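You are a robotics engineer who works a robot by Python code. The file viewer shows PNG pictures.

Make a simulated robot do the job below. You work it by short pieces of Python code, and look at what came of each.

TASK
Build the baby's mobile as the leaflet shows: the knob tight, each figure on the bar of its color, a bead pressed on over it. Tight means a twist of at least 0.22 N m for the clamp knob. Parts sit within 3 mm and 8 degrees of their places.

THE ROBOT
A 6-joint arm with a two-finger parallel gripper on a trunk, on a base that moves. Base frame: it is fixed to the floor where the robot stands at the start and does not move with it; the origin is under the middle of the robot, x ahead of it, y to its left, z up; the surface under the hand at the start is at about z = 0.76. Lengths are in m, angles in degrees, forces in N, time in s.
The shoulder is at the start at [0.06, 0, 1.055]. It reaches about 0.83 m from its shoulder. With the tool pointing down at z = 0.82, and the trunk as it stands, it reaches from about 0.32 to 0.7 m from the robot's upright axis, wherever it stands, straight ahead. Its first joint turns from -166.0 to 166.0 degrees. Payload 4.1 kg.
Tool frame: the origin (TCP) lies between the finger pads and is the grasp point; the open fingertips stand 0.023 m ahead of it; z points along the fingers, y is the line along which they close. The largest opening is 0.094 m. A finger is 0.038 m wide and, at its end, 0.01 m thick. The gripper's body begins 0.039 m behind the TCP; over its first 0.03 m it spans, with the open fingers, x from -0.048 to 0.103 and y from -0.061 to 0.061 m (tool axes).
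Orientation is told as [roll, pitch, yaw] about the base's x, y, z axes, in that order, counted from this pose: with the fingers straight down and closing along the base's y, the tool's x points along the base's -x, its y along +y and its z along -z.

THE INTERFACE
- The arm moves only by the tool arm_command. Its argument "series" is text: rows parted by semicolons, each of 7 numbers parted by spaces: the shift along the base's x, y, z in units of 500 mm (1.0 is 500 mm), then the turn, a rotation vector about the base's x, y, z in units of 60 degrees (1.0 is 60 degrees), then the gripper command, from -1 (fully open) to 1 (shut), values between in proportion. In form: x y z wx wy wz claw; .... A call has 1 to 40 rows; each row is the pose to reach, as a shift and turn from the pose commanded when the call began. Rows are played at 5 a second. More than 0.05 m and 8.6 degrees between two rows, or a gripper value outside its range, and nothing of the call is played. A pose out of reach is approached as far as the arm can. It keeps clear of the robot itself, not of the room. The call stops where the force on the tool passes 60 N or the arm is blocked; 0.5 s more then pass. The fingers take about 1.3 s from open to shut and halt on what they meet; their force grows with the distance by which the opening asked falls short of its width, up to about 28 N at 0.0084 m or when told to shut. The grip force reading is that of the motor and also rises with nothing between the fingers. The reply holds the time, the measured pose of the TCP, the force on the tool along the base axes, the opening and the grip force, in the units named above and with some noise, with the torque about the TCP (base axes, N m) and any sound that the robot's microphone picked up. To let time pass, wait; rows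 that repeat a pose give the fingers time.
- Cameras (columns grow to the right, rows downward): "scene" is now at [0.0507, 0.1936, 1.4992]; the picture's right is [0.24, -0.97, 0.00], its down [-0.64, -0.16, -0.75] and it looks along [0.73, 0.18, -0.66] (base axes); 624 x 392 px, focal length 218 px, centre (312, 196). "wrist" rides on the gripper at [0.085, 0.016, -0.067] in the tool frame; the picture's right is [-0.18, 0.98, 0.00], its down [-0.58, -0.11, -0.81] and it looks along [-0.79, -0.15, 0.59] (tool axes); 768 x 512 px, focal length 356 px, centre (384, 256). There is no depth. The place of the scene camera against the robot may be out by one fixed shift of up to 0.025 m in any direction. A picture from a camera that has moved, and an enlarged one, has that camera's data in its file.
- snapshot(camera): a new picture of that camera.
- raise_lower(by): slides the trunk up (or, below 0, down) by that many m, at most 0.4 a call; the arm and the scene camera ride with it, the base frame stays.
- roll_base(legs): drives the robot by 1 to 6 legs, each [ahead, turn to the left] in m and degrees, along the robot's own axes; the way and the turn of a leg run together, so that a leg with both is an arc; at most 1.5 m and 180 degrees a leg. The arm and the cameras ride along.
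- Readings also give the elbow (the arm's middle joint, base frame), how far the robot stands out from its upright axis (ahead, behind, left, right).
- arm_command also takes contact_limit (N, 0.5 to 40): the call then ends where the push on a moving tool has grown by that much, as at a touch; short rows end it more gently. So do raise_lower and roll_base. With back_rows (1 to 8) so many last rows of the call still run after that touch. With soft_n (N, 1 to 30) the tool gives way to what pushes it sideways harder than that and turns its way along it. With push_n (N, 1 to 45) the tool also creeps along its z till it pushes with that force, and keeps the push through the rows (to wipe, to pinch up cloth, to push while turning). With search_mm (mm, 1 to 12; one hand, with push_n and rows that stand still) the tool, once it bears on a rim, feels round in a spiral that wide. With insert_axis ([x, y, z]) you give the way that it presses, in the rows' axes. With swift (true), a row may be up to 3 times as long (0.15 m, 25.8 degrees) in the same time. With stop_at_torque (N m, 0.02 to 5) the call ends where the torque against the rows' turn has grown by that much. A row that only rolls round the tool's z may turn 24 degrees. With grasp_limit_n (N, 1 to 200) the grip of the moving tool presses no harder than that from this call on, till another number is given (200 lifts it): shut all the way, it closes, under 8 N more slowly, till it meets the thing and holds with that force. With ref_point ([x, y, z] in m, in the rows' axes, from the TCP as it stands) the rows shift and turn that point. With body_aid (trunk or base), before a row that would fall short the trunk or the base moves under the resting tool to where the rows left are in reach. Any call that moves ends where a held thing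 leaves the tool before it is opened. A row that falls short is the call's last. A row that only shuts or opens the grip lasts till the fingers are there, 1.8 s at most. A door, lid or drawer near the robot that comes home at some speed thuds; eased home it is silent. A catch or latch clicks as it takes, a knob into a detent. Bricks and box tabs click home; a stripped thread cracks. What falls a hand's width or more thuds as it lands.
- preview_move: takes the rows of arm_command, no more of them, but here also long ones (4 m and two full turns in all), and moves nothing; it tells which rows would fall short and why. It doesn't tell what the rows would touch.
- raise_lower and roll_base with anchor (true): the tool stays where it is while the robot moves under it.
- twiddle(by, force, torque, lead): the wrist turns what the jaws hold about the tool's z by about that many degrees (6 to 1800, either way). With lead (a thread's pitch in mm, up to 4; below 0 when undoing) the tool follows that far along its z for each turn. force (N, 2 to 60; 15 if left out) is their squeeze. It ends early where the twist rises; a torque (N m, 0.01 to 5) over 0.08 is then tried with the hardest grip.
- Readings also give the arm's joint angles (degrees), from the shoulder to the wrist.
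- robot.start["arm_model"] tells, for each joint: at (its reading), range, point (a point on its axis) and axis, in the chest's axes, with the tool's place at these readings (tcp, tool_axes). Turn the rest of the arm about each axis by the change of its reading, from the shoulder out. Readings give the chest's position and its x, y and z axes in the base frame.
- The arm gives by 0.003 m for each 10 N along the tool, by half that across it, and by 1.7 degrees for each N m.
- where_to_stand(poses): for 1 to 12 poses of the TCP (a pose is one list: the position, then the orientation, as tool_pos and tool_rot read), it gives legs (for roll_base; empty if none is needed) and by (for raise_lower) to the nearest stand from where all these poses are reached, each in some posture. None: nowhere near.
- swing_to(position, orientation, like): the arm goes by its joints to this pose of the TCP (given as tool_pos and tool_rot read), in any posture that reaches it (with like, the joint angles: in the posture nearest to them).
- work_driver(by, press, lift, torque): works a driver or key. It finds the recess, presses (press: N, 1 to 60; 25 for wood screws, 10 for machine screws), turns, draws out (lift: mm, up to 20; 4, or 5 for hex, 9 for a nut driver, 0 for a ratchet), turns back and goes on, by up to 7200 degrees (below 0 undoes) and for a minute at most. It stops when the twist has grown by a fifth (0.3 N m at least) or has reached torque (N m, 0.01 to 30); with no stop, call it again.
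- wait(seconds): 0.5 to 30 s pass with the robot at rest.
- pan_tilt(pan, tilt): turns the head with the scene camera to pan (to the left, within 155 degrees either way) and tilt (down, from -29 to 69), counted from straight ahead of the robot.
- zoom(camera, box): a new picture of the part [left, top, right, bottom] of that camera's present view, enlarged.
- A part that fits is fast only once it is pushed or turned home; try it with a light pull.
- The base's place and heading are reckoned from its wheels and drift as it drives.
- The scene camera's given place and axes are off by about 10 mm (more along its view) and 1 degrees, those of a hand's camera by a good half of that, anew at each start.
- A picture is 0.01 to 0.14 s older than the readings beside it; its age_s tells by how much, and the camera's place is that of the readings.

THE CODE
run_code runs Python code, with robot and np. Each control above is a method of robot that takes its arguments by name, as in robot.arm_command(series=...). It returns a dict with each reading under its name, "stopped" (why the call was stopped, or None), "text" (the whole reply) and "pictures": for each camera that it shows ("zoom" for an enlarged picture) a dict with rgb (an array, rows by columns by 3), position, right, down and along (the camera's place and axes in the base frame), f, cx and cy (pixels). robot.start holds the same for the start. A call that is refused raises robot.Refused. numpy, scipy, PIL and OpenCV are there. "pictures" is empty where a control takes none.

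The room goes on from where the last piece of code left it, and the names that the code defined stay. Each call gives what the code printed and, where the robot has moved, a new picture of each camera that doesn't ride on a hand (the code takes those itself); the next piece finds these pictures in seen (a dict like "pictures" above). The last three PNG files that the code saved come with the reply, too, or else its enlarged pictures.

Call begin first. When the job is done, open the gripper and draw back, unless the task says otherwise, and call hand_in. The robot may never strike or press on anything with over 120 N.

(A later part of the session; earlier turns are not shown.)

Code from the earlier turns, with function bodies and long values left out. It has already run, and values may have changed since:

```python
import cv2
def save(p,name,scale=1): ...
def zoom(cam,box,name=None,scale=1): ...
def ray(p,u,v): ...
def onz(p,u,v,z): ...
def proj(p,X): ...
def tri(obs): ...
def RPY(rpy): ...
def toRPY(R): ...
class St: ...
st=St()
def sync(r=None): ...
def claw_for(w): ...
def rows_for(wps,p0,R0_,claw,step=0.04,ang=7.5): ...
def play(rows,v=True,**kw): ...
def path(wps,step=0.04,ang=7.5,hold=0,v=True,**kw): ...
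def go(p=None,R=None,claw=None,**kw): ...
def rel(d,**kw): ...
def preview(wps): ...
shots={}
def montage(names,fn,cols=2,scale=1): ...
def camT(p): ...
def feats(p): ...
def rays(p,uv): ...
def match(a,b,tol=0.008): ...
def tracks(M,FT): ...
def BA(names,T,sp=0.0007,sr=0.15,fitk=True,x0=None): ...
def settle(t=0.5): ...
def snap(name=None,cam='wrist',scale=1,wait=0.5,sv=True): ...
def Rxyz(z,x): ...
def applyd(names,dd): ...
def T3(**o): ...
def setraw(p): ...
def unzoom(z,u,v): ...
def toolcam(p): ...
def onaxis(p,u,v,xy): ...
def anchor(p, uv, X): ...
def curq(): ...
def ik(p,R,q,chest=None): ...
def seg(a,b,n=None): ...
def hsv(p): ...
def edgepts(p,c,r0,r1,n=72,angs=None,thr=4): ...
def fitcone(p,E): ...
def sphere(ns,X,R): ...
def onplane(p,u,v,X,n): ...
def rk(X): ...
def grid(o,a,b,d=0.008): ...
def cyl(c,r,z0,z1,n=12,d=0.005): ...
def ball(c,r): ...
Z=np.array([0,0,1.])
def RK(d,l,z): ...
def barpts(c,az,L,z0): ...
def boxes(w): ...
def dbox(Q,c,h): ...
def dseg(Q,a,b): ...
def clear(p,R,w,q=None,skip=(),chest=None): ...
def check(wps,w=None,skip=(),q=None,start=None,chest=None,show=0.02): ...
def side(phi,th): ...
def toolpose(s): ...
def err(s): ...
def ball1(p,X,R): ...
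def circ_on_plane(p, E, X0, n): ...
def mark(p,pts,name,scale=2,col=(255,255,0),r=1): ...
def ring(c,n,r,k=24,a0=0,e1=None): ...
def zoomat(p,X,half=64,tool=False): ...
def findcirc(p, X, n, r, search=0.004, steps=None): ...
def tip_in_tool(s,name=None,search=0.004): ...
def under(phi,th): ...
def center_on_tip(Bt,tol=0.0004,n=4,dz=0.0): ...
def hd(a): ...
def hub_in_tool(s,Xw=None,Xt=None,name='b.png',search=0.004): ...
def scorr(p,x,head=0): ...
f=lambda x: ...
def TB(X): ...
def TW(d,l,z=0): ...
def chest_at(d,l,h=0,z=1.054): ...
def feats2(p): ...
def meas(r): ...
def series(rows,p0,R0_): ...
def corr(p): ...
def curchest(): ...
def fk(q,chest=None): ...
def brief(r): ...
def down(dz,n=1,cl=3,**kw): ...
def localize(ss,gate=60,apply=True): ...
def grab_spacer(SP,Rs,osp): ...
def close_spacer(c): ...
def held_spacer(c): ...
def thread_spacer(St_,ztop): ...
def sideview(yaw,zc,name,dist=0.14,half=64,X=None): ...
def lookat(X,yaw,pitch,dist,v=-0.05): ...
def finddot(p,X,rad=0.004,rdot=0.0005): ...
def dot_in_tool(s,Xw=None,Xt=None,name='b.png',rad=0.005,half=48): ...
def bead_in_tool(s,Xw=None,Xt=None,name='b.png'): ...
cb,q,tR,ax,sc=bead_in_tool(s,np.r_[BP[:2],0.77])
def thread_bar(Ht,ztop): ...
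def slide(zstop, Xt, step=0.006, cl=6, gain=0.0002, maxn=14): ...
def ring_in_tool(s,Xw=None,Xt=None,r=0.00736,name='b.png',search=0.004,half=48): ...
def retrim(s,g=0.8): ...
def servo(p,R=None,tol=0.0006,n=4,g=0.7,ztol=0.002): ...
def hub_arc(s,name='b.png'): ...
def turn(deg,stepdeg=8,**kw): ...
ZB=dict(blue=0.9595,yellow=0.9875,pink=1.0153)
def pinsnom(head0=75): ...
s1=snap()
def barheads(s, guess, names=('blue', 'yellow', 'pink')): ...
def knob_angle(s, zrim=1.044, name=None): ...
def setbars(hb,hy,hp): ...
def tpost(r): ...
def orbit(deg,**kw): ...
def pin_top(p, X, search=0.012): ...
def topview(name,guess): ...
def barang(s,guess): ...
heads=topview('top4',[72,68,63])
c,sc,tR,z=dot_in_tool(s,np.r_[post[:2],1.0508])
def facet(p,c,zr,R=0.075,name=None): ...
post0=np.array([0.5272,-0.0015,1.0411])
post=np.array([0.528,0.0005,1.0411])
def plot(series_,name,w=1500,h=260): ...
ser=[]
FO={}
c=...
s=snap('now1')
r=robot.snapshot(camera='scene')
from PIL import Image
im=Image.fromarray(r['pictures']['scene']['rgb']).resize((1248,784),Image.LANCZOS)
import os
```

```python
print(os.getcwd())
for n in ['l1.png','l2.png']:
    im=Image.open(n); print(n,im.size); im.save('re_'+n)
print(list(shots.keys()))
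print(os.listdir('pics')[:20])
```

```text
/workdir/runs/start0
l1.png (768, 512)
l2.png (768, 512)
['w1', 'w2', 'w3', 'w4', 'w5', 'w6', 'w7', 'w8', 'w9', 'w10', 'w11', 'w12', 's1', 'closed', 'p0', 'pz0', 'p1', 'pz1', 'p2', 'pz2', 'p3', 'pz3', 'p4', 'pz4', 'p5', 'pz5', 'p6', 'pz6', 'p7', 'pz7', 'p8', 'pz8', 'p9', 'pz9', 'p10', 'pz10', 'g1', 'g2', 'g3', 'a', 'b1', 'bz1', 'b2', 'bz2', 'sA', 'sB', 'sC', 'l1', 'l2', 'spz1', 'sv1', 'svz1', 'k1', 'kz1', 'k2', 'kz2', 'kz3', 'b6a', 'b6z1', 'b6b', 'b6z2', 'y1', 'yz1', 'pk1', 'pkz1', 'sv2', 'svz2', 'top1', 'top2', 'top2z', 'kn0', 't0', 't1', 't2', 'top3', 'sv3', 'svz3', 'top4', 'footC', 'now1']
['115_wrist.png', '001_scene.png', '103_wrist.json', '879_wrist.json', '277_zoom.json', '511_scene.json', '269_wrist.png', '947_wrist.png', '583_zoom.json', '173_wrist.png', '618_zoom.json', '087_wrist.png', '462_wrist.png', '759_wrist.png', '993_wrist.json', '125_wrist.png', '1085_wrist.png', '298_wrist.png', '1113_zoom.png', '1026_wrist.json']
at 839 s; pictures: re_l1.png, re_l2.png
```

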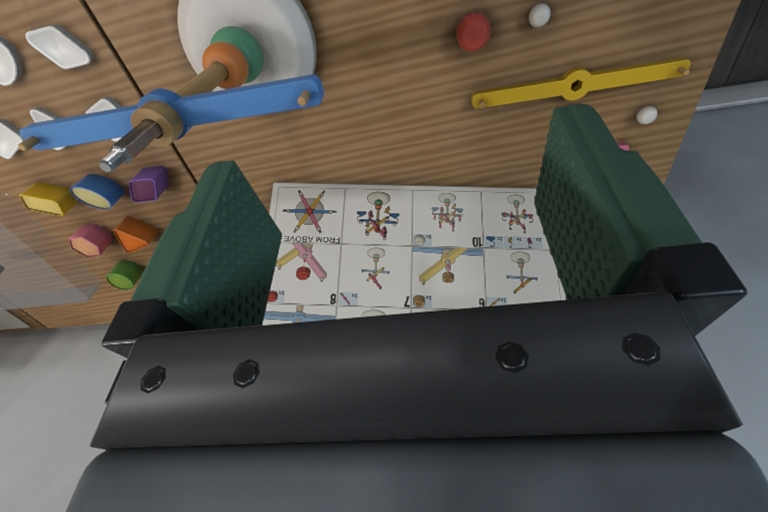

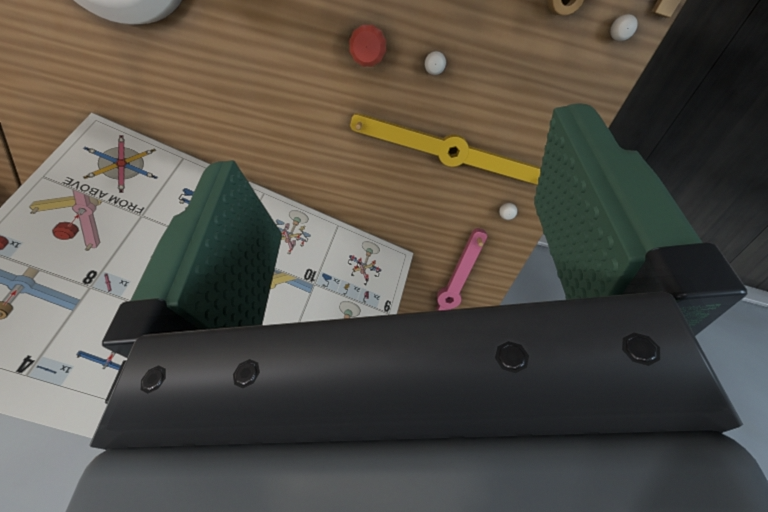

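```python
import glob
zs=sorted([f for f in os.listdir('pics') if f.endswith('zoom.png')],key=lambda f:int(f.split('_')[0]))
print(len(zs),zs[:40])
ims=[Image.open('pics/'+f).convert('RGB').resize((256,170)) for f in zs[:36]]
W=Image.new('RGB',(256*6,170*6))
for i,im in enumerate(ims): W.paste(im,((i%6)*256,(i//6)*170))
W.save('a.png')
```

```text
133 ['002_zoom.png', '003_zoom.png', '004_zoom.png', '005_zoom.png', '007_zoom.png', '008_zoom.png', '009_zoom.png', '054_zoom.png', '063_zoom.png', '070_zoom.png', '080_zoom.png', '084_zoom.png', '088_zoom.png', '092_zoom.png', '096_zoom.png', '100_zoom.png', '104_zoom.png', '108_zoom.png', '112_zoom.png', '116_zoom.png', '120_zoom.png', '223_zoom.png', '229_zoom.png', '236_zoom.png', '242_zoom.png', '251_zoom.png', '255_zoom.png', '262_zoom.png', '266_zoom.png', '270_zoom.png', '277_zoom.png', '302_zoom.png', '359_zoom.png', '365_zoom.png', '374_zoom.png', '381_zoom.png', '385_zoom.png', '410_zoom.png', '415_zoom.png', '419_zoom.png']
at 839 s; pictures: a.png
```

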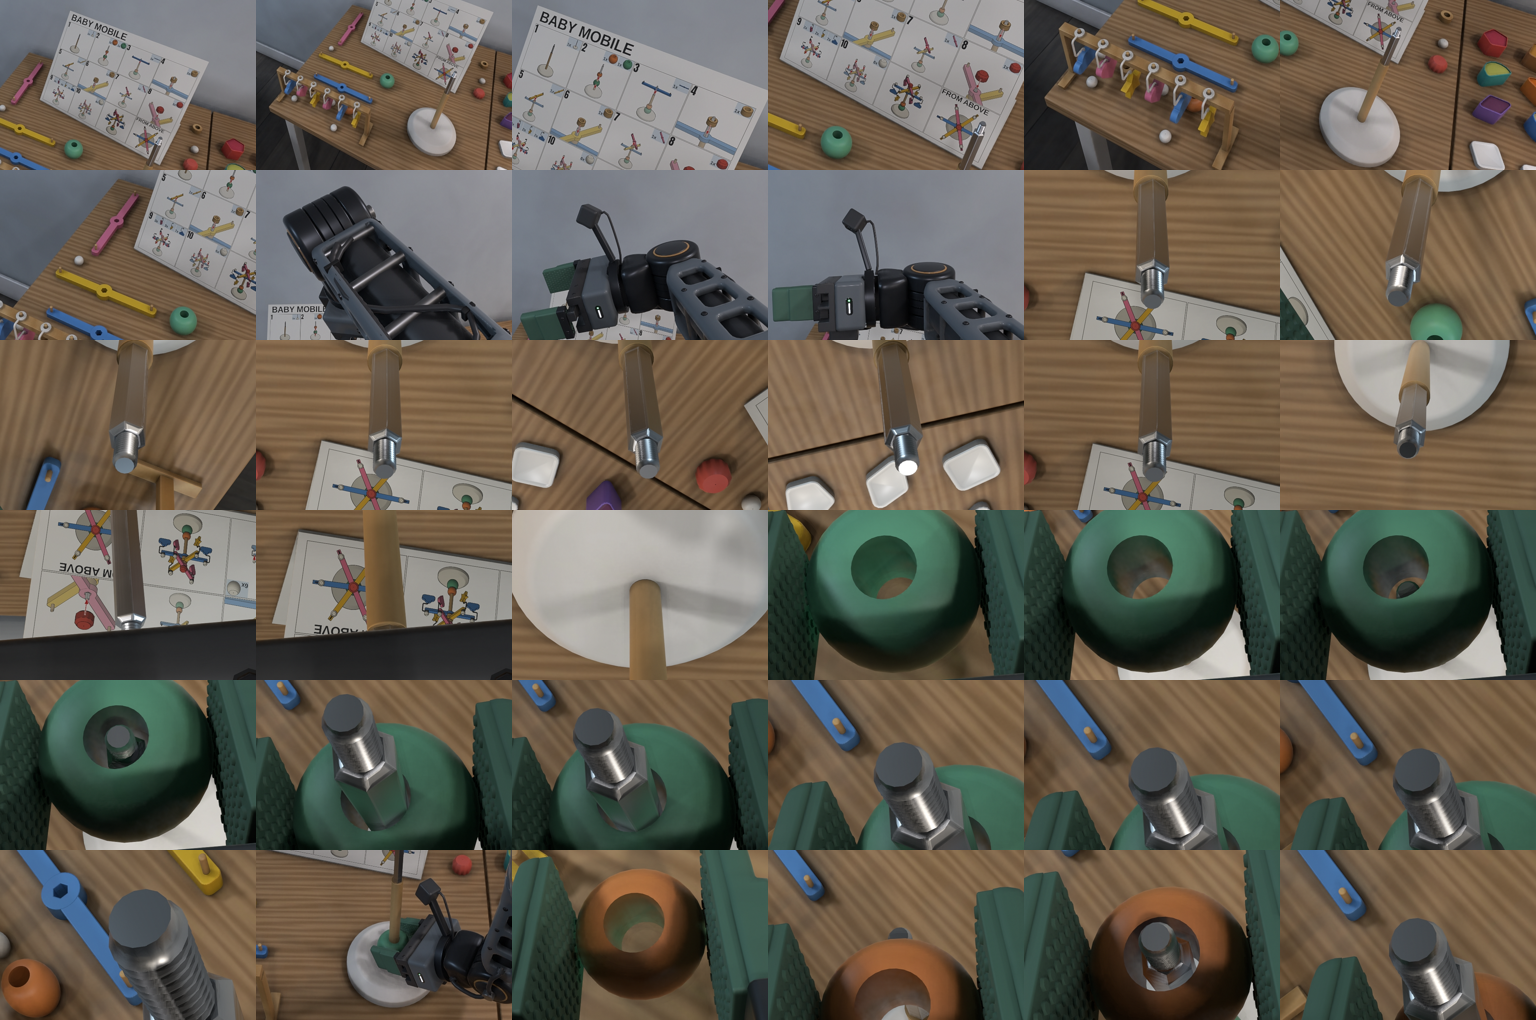

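```python
r=robot.zoom(camera='scene',box=[300,160,410,215])
Image.fromarray(r['pictures']['zoom']['rgb']).resize((1320,660),Image.LANCZOS).save('a.png')
r=robot.zoom(camera='scene',box=[370,160,470,265])
Image.fromarray(r['pictures']['zoom']['rgb']).save('b.png')
```

```text
at 839 s; pictures: a.png, b.png
```

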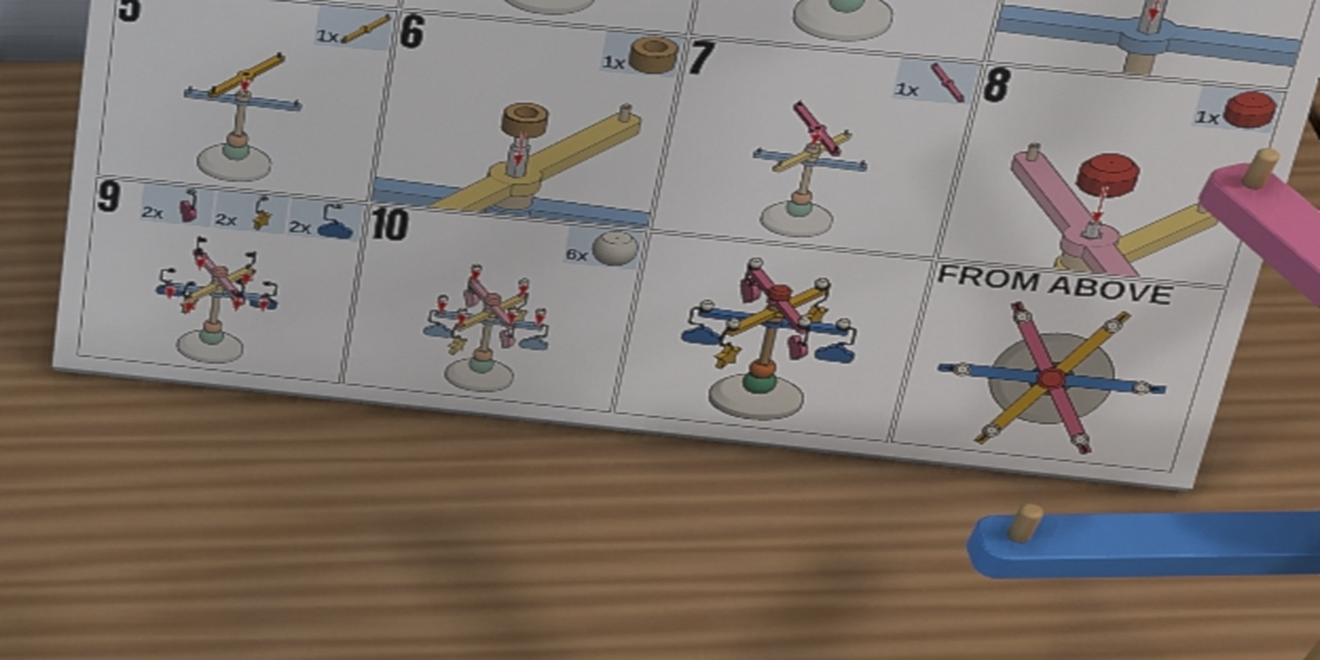

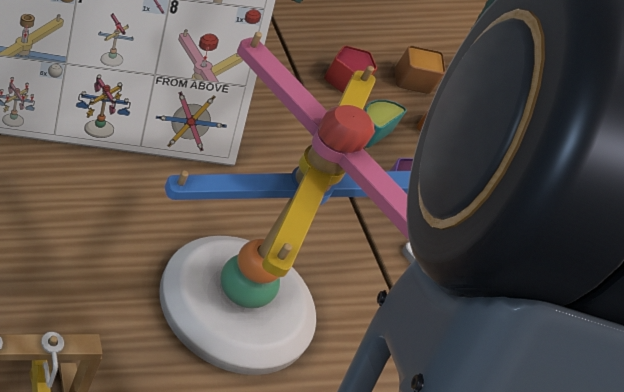

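```python
from PIL import ImageDraw
def sheet(fs,fn,cols=6,w=256,h=170):
    W=Image.new('RGB',(w*cols,h*((len(fs)+cols-1)//cols)))
    for i,f in enumerate(fs):
        im=Image.open('pics/'+f).convert('RGB').resize((w,h)); ImageDraw.Draw(im).text((3,3),f,fill=(255,255,0)); W.paste(im,((i%cols)*w,(i//cols)*h))
    W.save(fn)
sheet(zs[36:84],'a.png'); sheet(zs[84:133],'b.png')
```

```text
at 839 s; pictures: a.png, b.png
```

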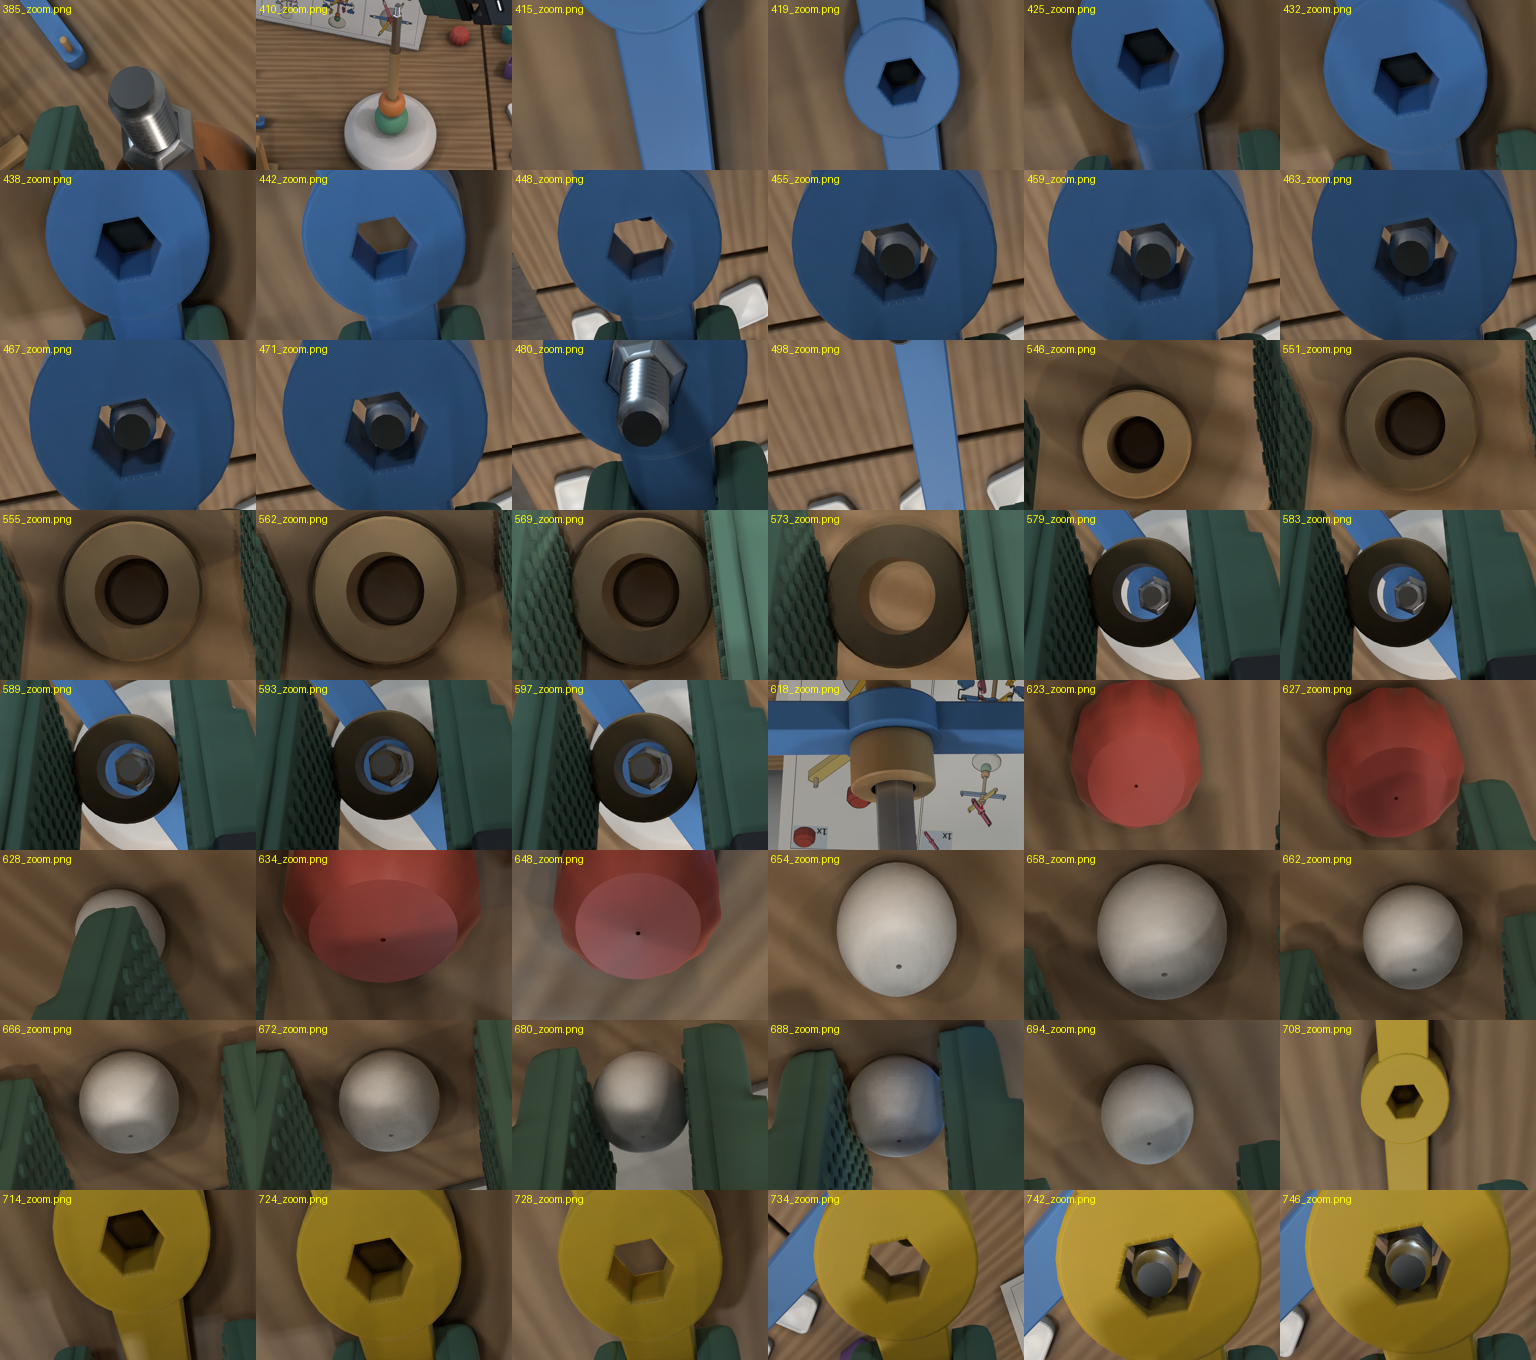

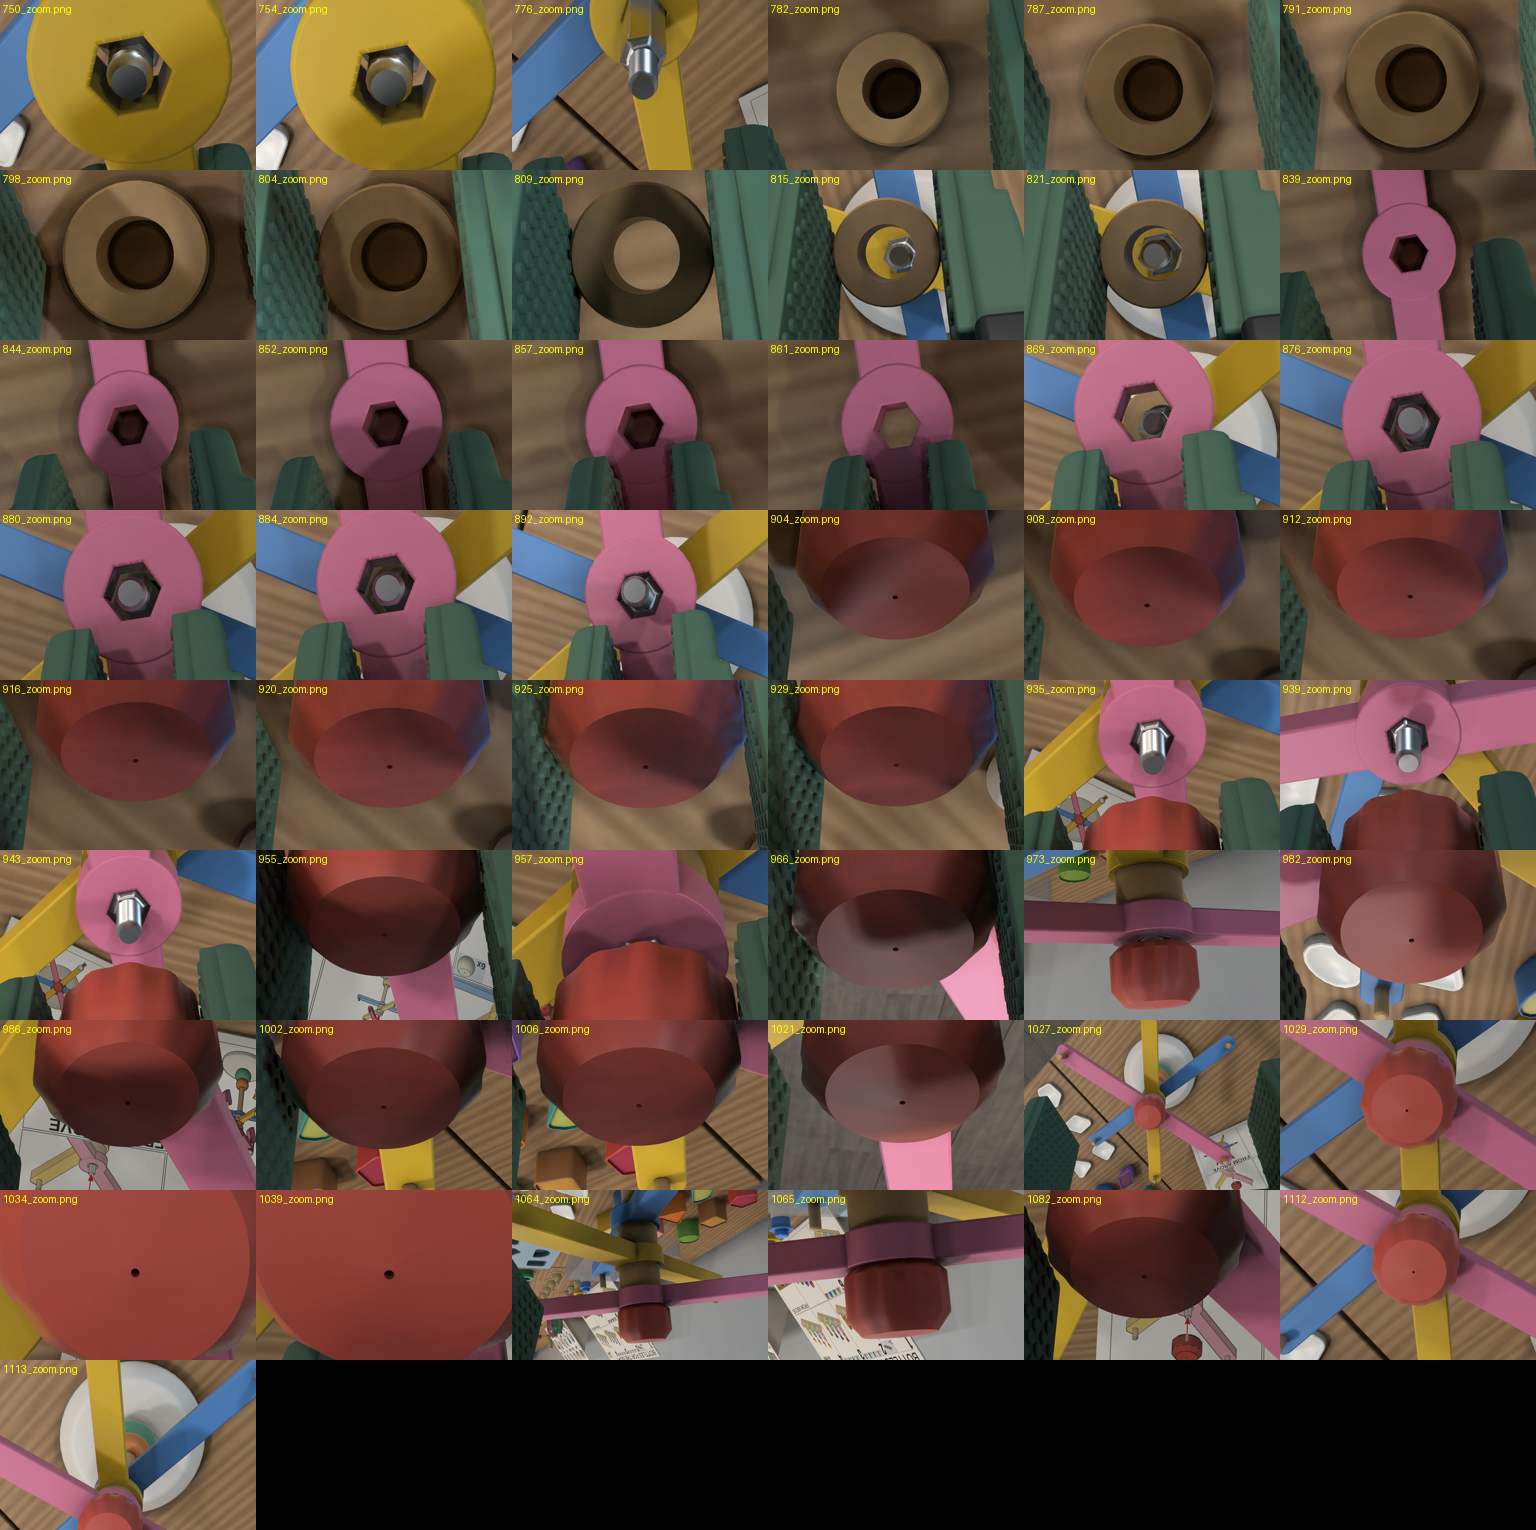

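```python
for f,n in [('892_zoom.png','a.png'),('935_zoom.png','b.png'),('943_zoom.png','c.png')]:
    im=Image.open('pics/'+f).convert('RGB'); print(im.size)
    c={'a.png':(350,240),'b.png':(385,190),'c.png':(385,190)}[n]
    im=im.crop((c[0]-130,c[1]-110,c[0]+130,c[1]+110)).resize((1040,880),Image.BICUBIC)
    a=np.array(im).astype(float)/255; a=(a**0.6*255).astype(np.uint8)
    Image.fromarray(a).save(n)
```

```text
(768, 512)
(768, 512)
(768, 512)
at 839 s; pictures: a.png, b.png, c.png
```

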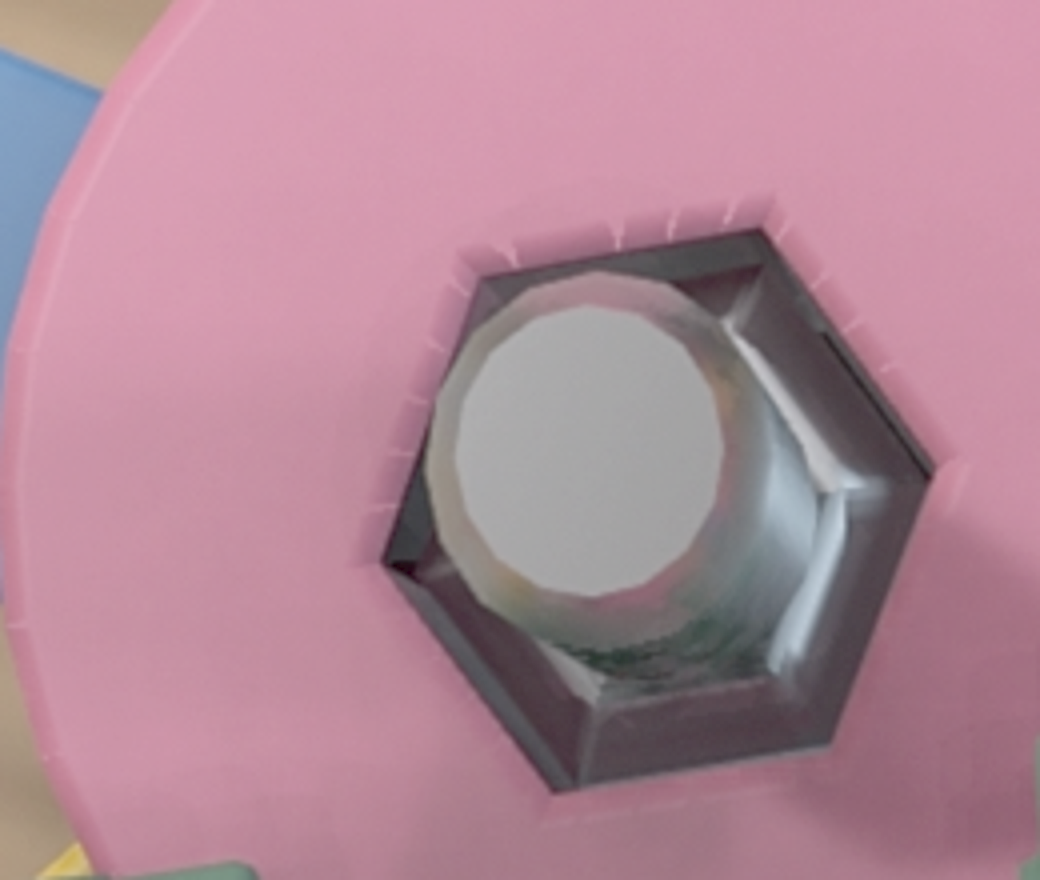

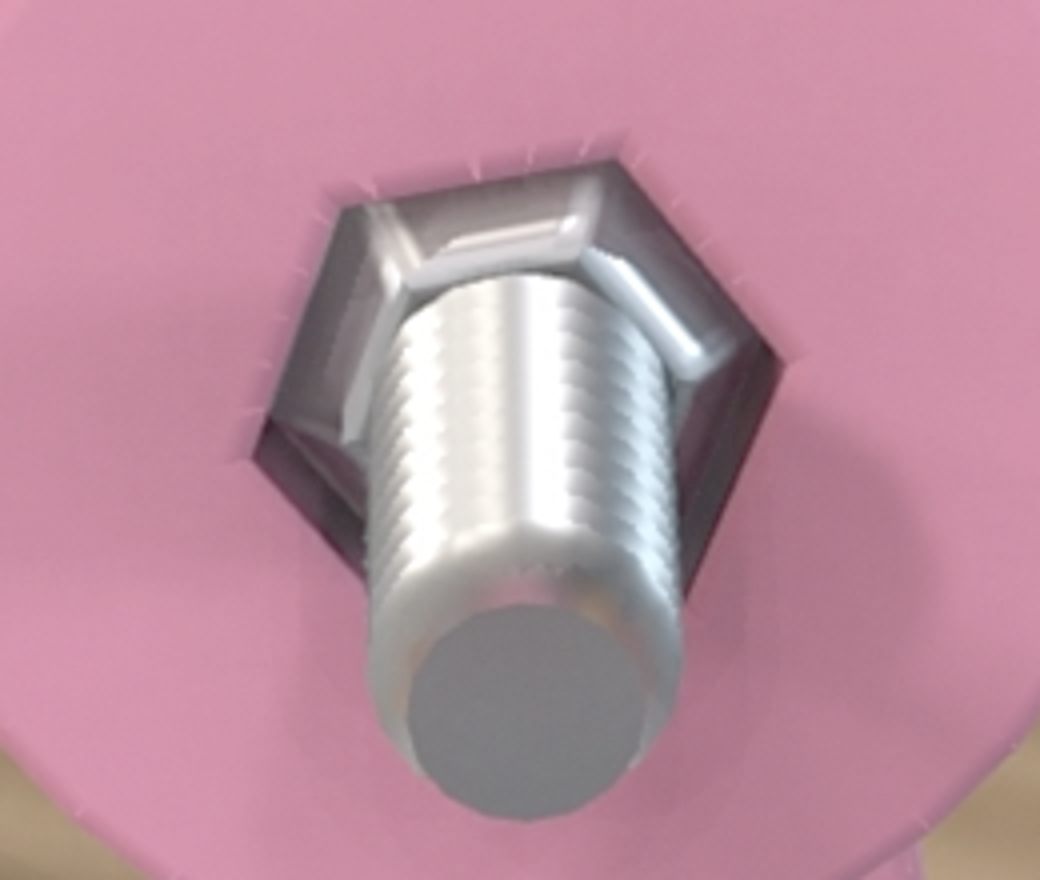

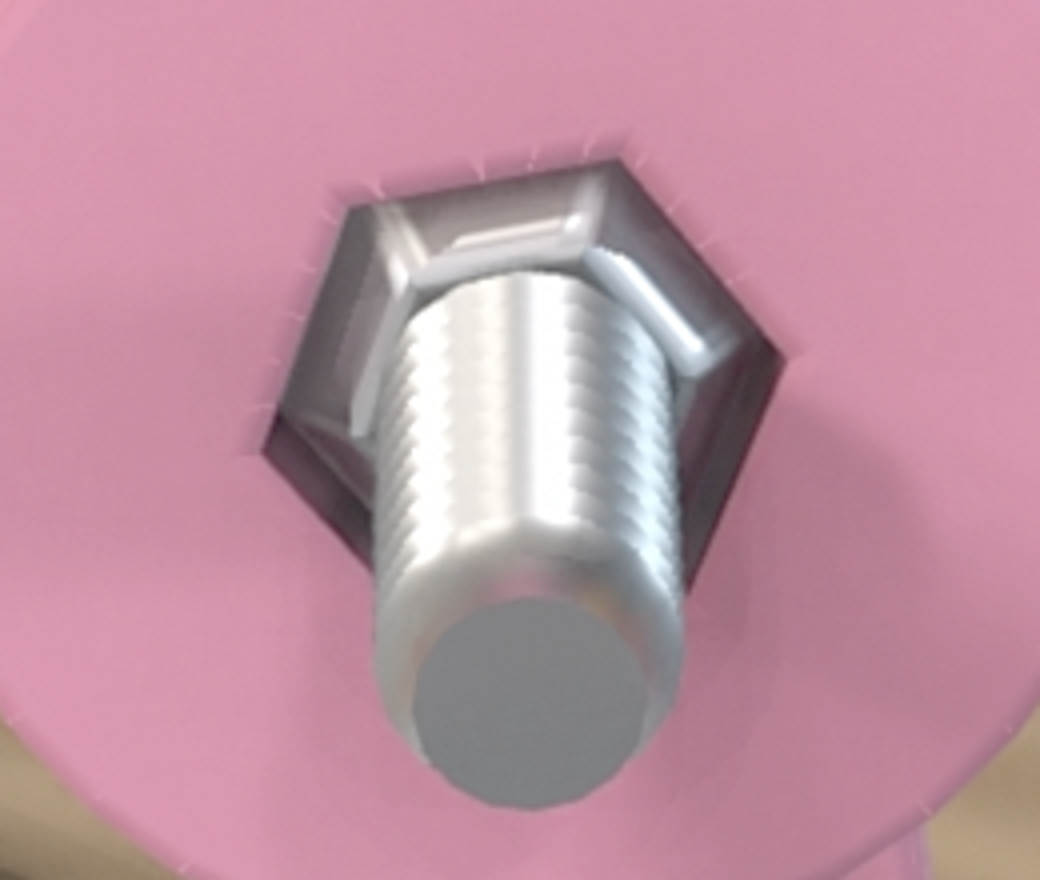

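```python
print(post, ZB)
setbars(76.5,70.2,66.0)
hb=76.5
pg=np.array([post[0],post[1],0])+0.087*hd(hb)+np.array([0,0,0.9865])
Rg=RPY([0,0,hb-180])
print(pg)
check([(pg+[0,0,0.15],Rg),(pg,Rg)],w=0.04,skip=('blueM',))
print(brief(st.last))
print(st.last.keys())
```

```text
[0.528  0.0005 1.0411] {'blue': 0.9595, 'yellow': 0.9875, 'pink': 1.0153}
[0.5483 0.0851 0.9865]
[0.548 0.085 1.136] q [15.  8. 96.  0. 76. 75.] err 0.0000 jump 5 {}
[0.548 0.085 0.986] q [ 15.  17. 111.   0.  52.  75.] err 0.0000 jump 2 {'pinkM': (19, 'motor')}
t=839.2 pos=[0.5153 0.0453 1.1922] rot=[ -0.2  24.9 -45.6] F=[0.8, 0.3, 0.5] T=[0.01, -0.01, 0.02] w=0.0938 g=0.2 | mean force: [-0.42, 0.27, 0.21]
dict_keys(['stopped', 'text', 'time_s', 'tool_pos', 'tool_rot', 'contact_force', 'mean force', 'wrist_torque', 'width', 'grip_force', 'joint angles', 'elbow', 'trunk travel left (down, up)', 'robot x, y, heading', 'stands out', 'chest position', 'chest axes', 'head pan, tilt', 'pictures'])
at 839 s; pictures: none, as the robot has not moved
```

```python
r=go(pg+[0,0,0.17],Rg,claw_for(0.04))
r=go(pg+[0,0,0.04],Rg,hold=2)
s=snap('bl1')
print(err(s))
c0=np.array([post[0],post[1],0])
mark(s,[c0+0.11*hd(hb)+[0,0,0.983],c0+0.11*hd(hb)+[0,0,0.9715],c0+0.087*hd(hb)+[0,0,0.9715]],'a.png',scale=2,r=2)
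```

```text
t=841.5 pos=[0.5476 0.0847 1.1532] rot=[   0.     0.1 -103.8] F=[0.2, -0.2, -0.5] T=[0.0, -0.03, 0.02] w=0.0406 g=0.1
t=842.7 pos=[0.5466 0.0828 1.0245] rot=[   0.     0.2 -103.7] F=[-0.6, 0.2, -0.5] T=[-0.02, 0.03, -0.03] w=0.0406 g=0.1 | mean force: [0.02, 0.01, -0.56]
[-1.06 -1.97 -1.31  0.14  0.   -0.2 ]
at 843 s; pictures: scene, bl1.png, a.png
```

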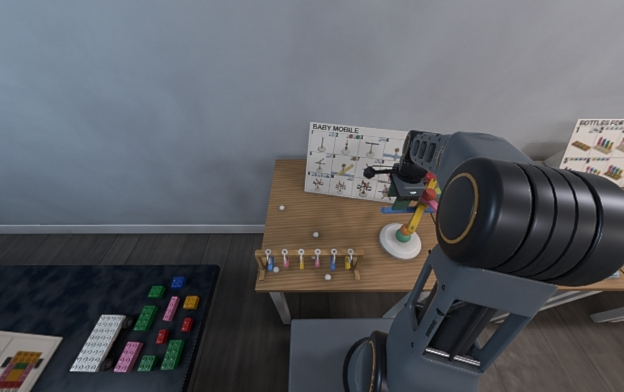

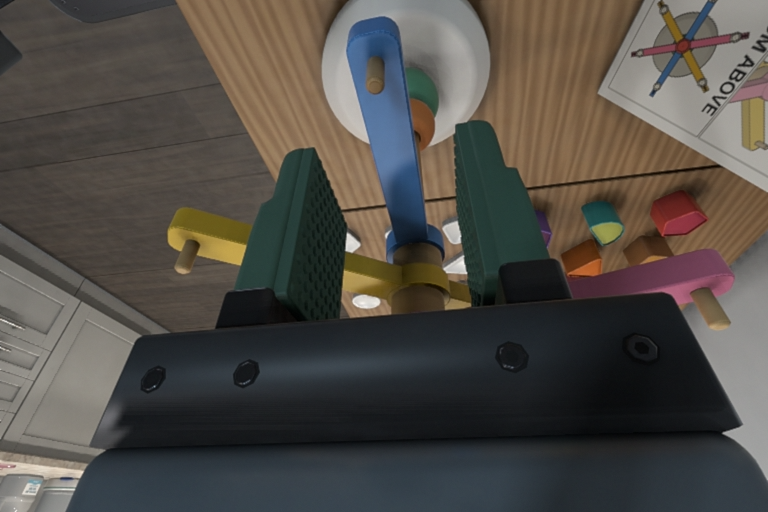

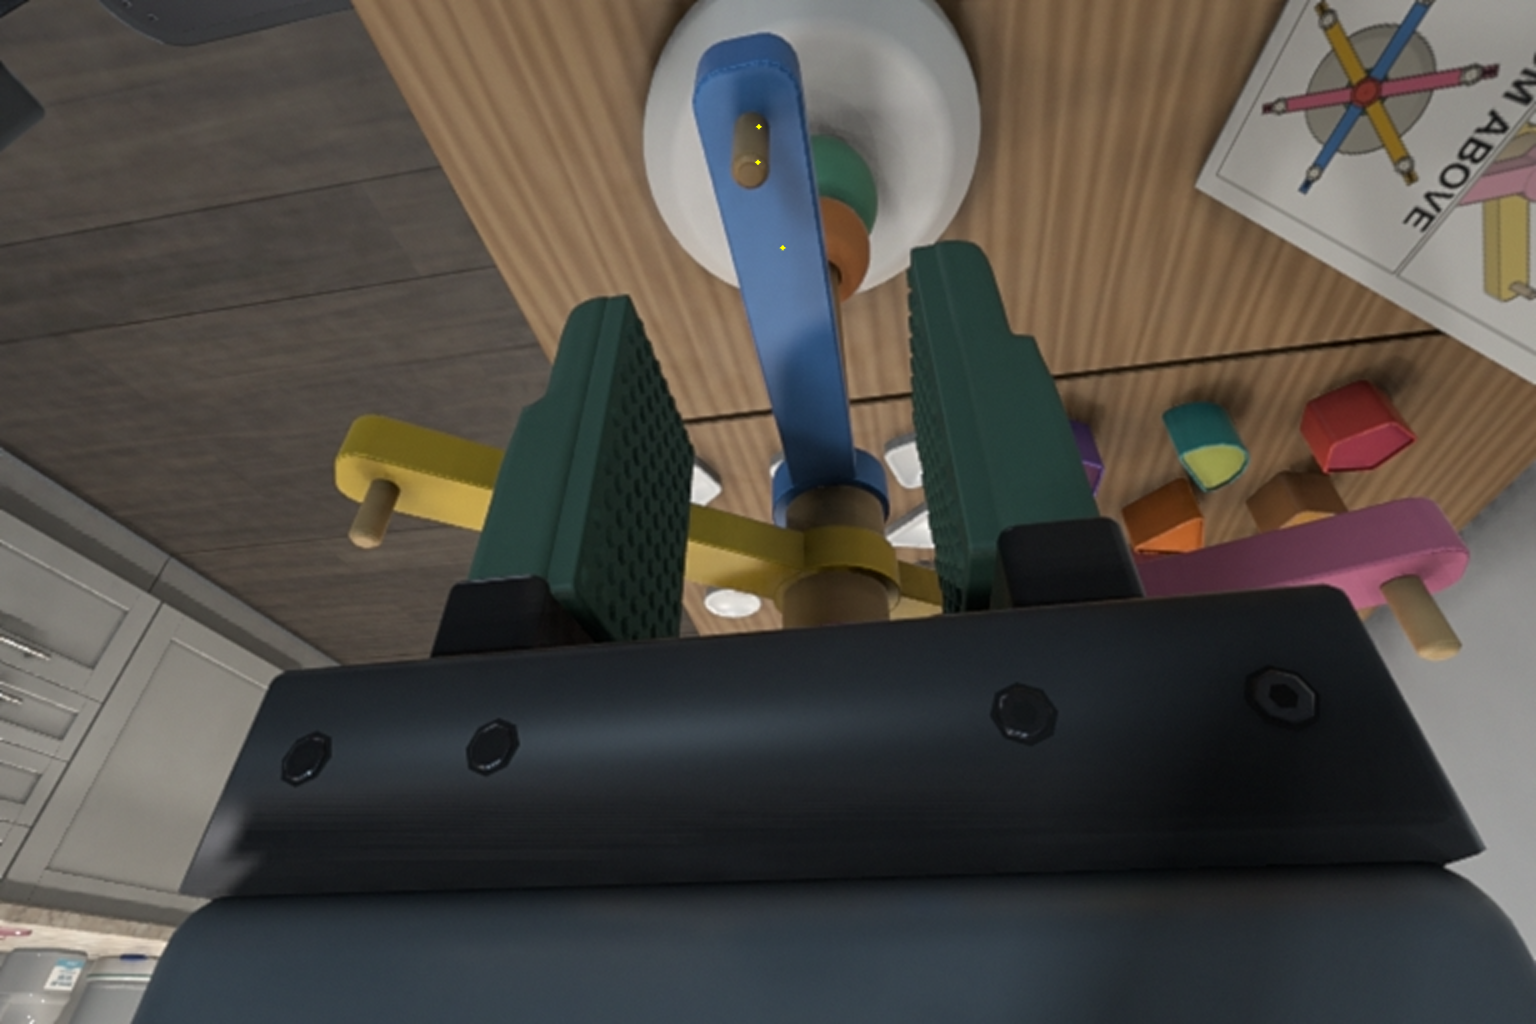

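```python
pg2=pg+0.001*hd(hb+90)
r=go(pg2,Rg,hold=2,contact_limit=5)
servo(pg2)
r=go(claw=1,grasp_limit_n=15,hold=3)
s0=snap('bl2')
r=orbit(-3,hold=3)
s1=snap('bl3')
print(err(s0),err(s1))
```

```text
t=845.4 pos=[0.5464 0.0862 0.9856] rot=[  -0.1    0.1 -103.6] F=[-0.1, -0.2, -0.6] T=[0.02, -0.01, 0.01] w=0.0406 g=0.0 | mean force: [-0.14, 0.04, -0.17]
servo err [ 0.9  -1.22  1.12]
servo err [0.33 1.66 1.41]
servo err [ 0.4  -0.62 -0.33]
servo err [ 0.3  -0.62 -0.13]
t=851.7 pos=[0.5474 0.0858 0.986 ] rot=[  -0.1    0.2 -103.9] F=[-2.4, 0.0, -0.1] T=[-0.01, 0.03, -0.14] w=0.0172 g=13.8 | mean force: [-0.75, 0.46, 0.15]
Traceback (most recent call last):
  File "code128", line 6, in <module>
    r=orbit(-3,hold=3)
  File "code112", line 10, in orbit
    r=go(c+Q@(st.p-c),Q@st.R,hold=2,v=False,**kw); print('yaw',toRPY(meas(r)[1]).round(1),'F',r.get('mean force'),'T',r['wrist_torque'],'Tpost %.2f'%tpost(r),r['stopped'] or '')
TypeError: go() got multiple values for keyword argument 'hold'
at 852 s; pictures: scene, bl2.png
```

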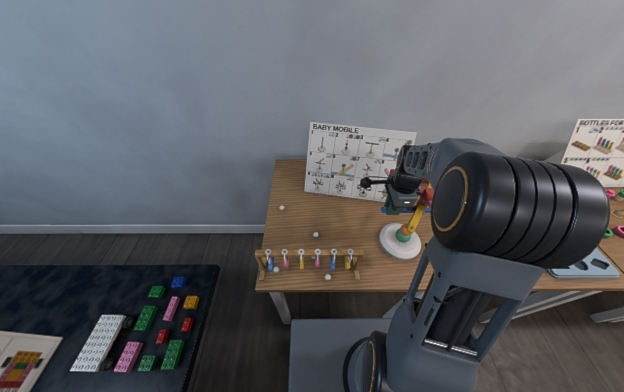

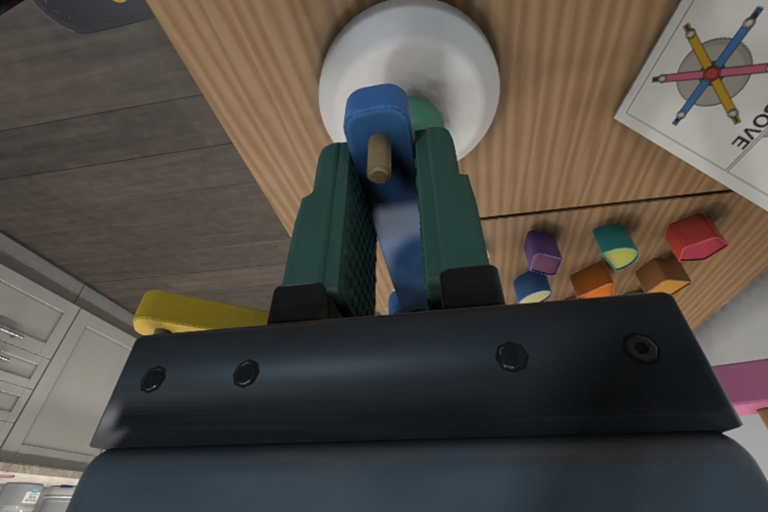

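```python
r=orbit(-3)
s1=snap('bl3')
a=np.abs(s1['rgb'].astype(float)-s0['rgb'].astype(float))
Image.fromarray(((s1['rgb'].astype(float)+s0['rgb'].astype(float))/2).astype(np.uint8)).resize((1536,1024)).save('a.png')
```

```text
yaw [  -0.1    0.  -106.3] F [0.33, 2.37, 0.46] T [0.0, 0.02, 0.12] Tpost 0.15
at 853 s; pictures: scene, bl3.png, a.png
```

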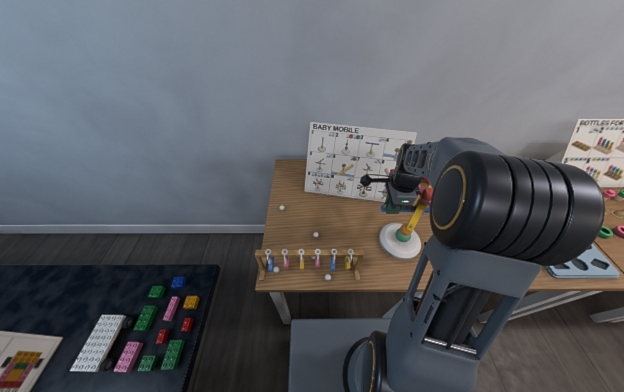

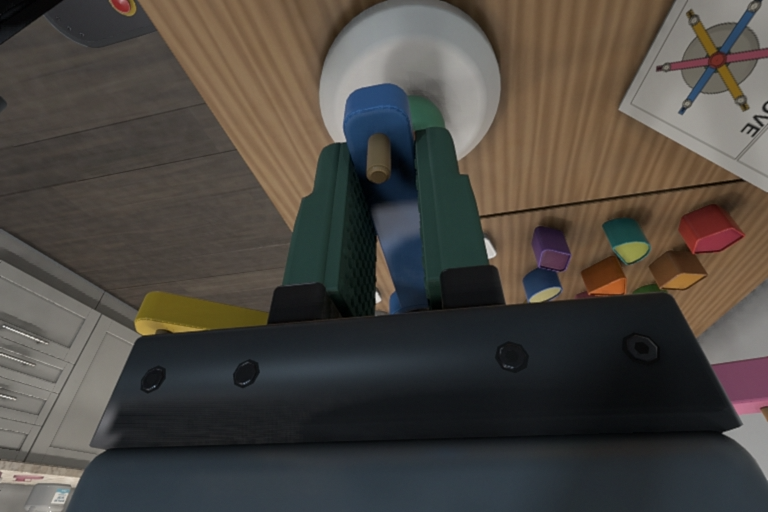

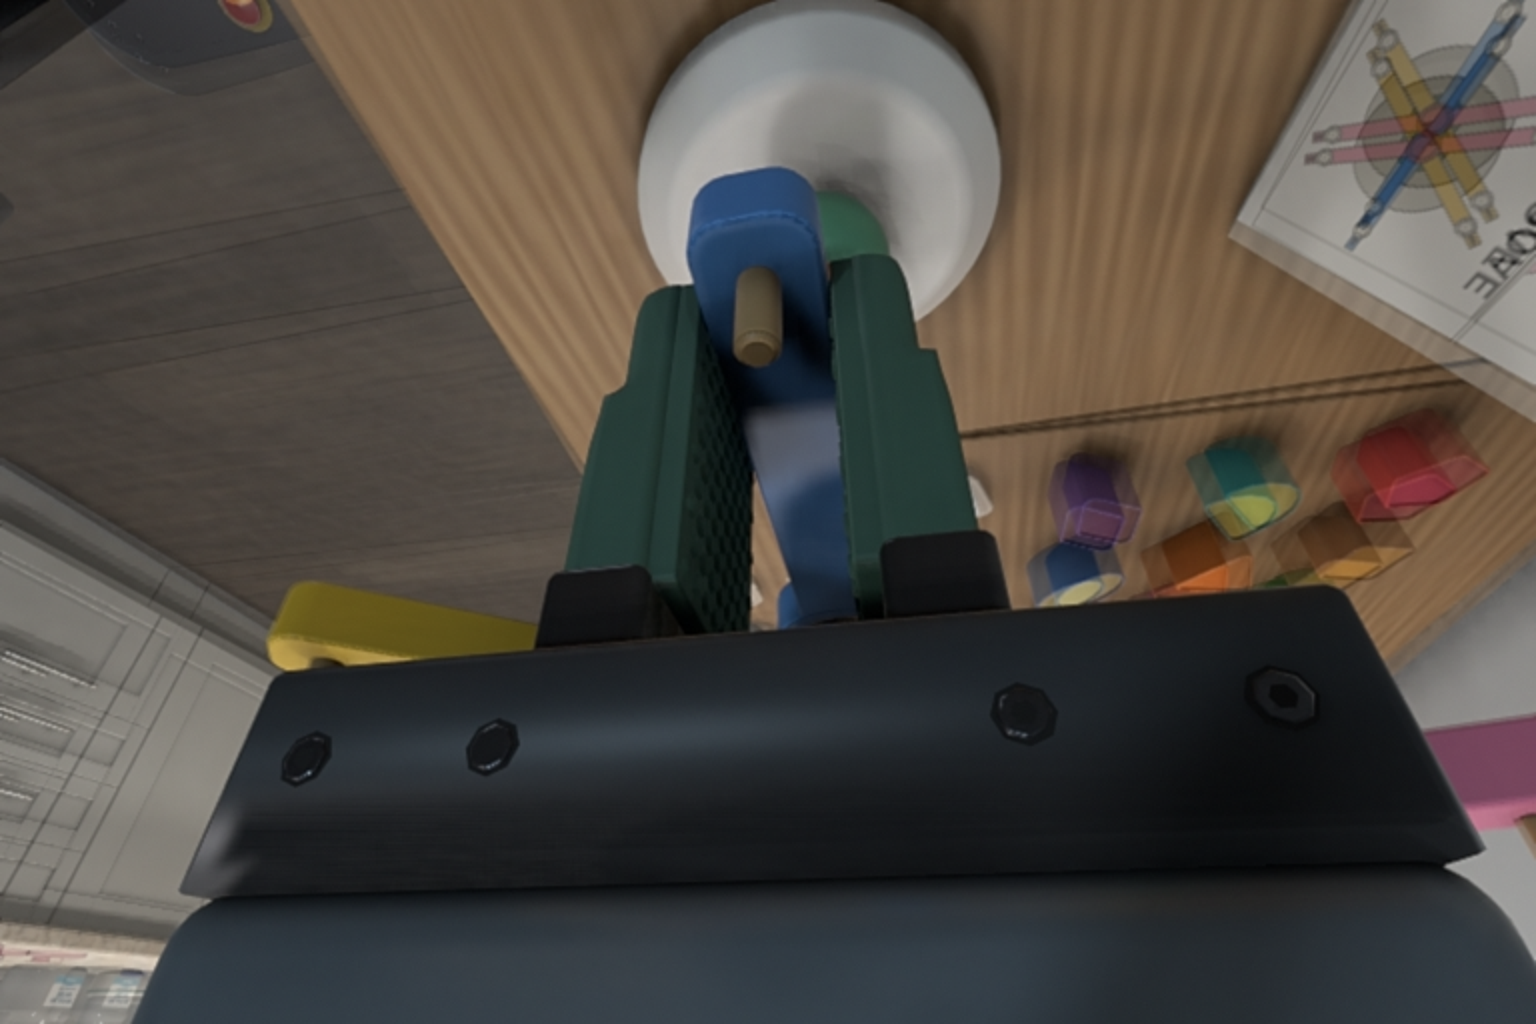

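```python
r=orbit(4)
r=go(claw=1,grasp_limit_n=200,hold=2)
z0=st.p[2]
for k in range(6):
    r=rel([0,0,-0.001],hold=2,v=False); f=r['mean force']; print(k,f,r['wrist_torque'],meas(r)[0].round(4))
    if f[2]>10: break
s0=snap('bl2')
```

```text
yaw [  -0.1    0.  -103.2] F [1.12, 0.28, 0.37] T [0.0, -0.03, -0.08] Tpost -0.17 
t=854.8 pos=[0.5464 0.0849 0.9867] rot=[   0.     0.  -102.7] F=[-0.9, -0.7, 0.1] T=[0.0, 0.02, -0.15] w=0.0168 g=27.5 | mean force: [-0.38, -0.09, 0.24]
0 [-1.85, -0.23, -0.17] [-0.02, 0.06, -0.17] [0.5464 0.0849 0.9867]
1 [-0.61, 2.79, 3.95] [-0.06, 0.07, -0.15] [0.5463 0.0849 0.9865]
2 [-0.36, 4.07, 6.59] [-0.11, 0.1, -0.12] [0.5462 0.085  0.9863]
3 [-0.12, 3.7, 6.46] [-0.12, 0.09, -0.06] [0.5462 0.0849 0.9862]
4 [-0.73, 4.12, 8.67] [-0.14, 0.1, -0.13] [0.5461 0.0851 0.9856]
5 [-0.97, 3.65, 10.9] [-0.15, 0.14, -0.12] [0.5461 0.0851 0.9854]
at 860 s; pictures: scene, bl2.png
```

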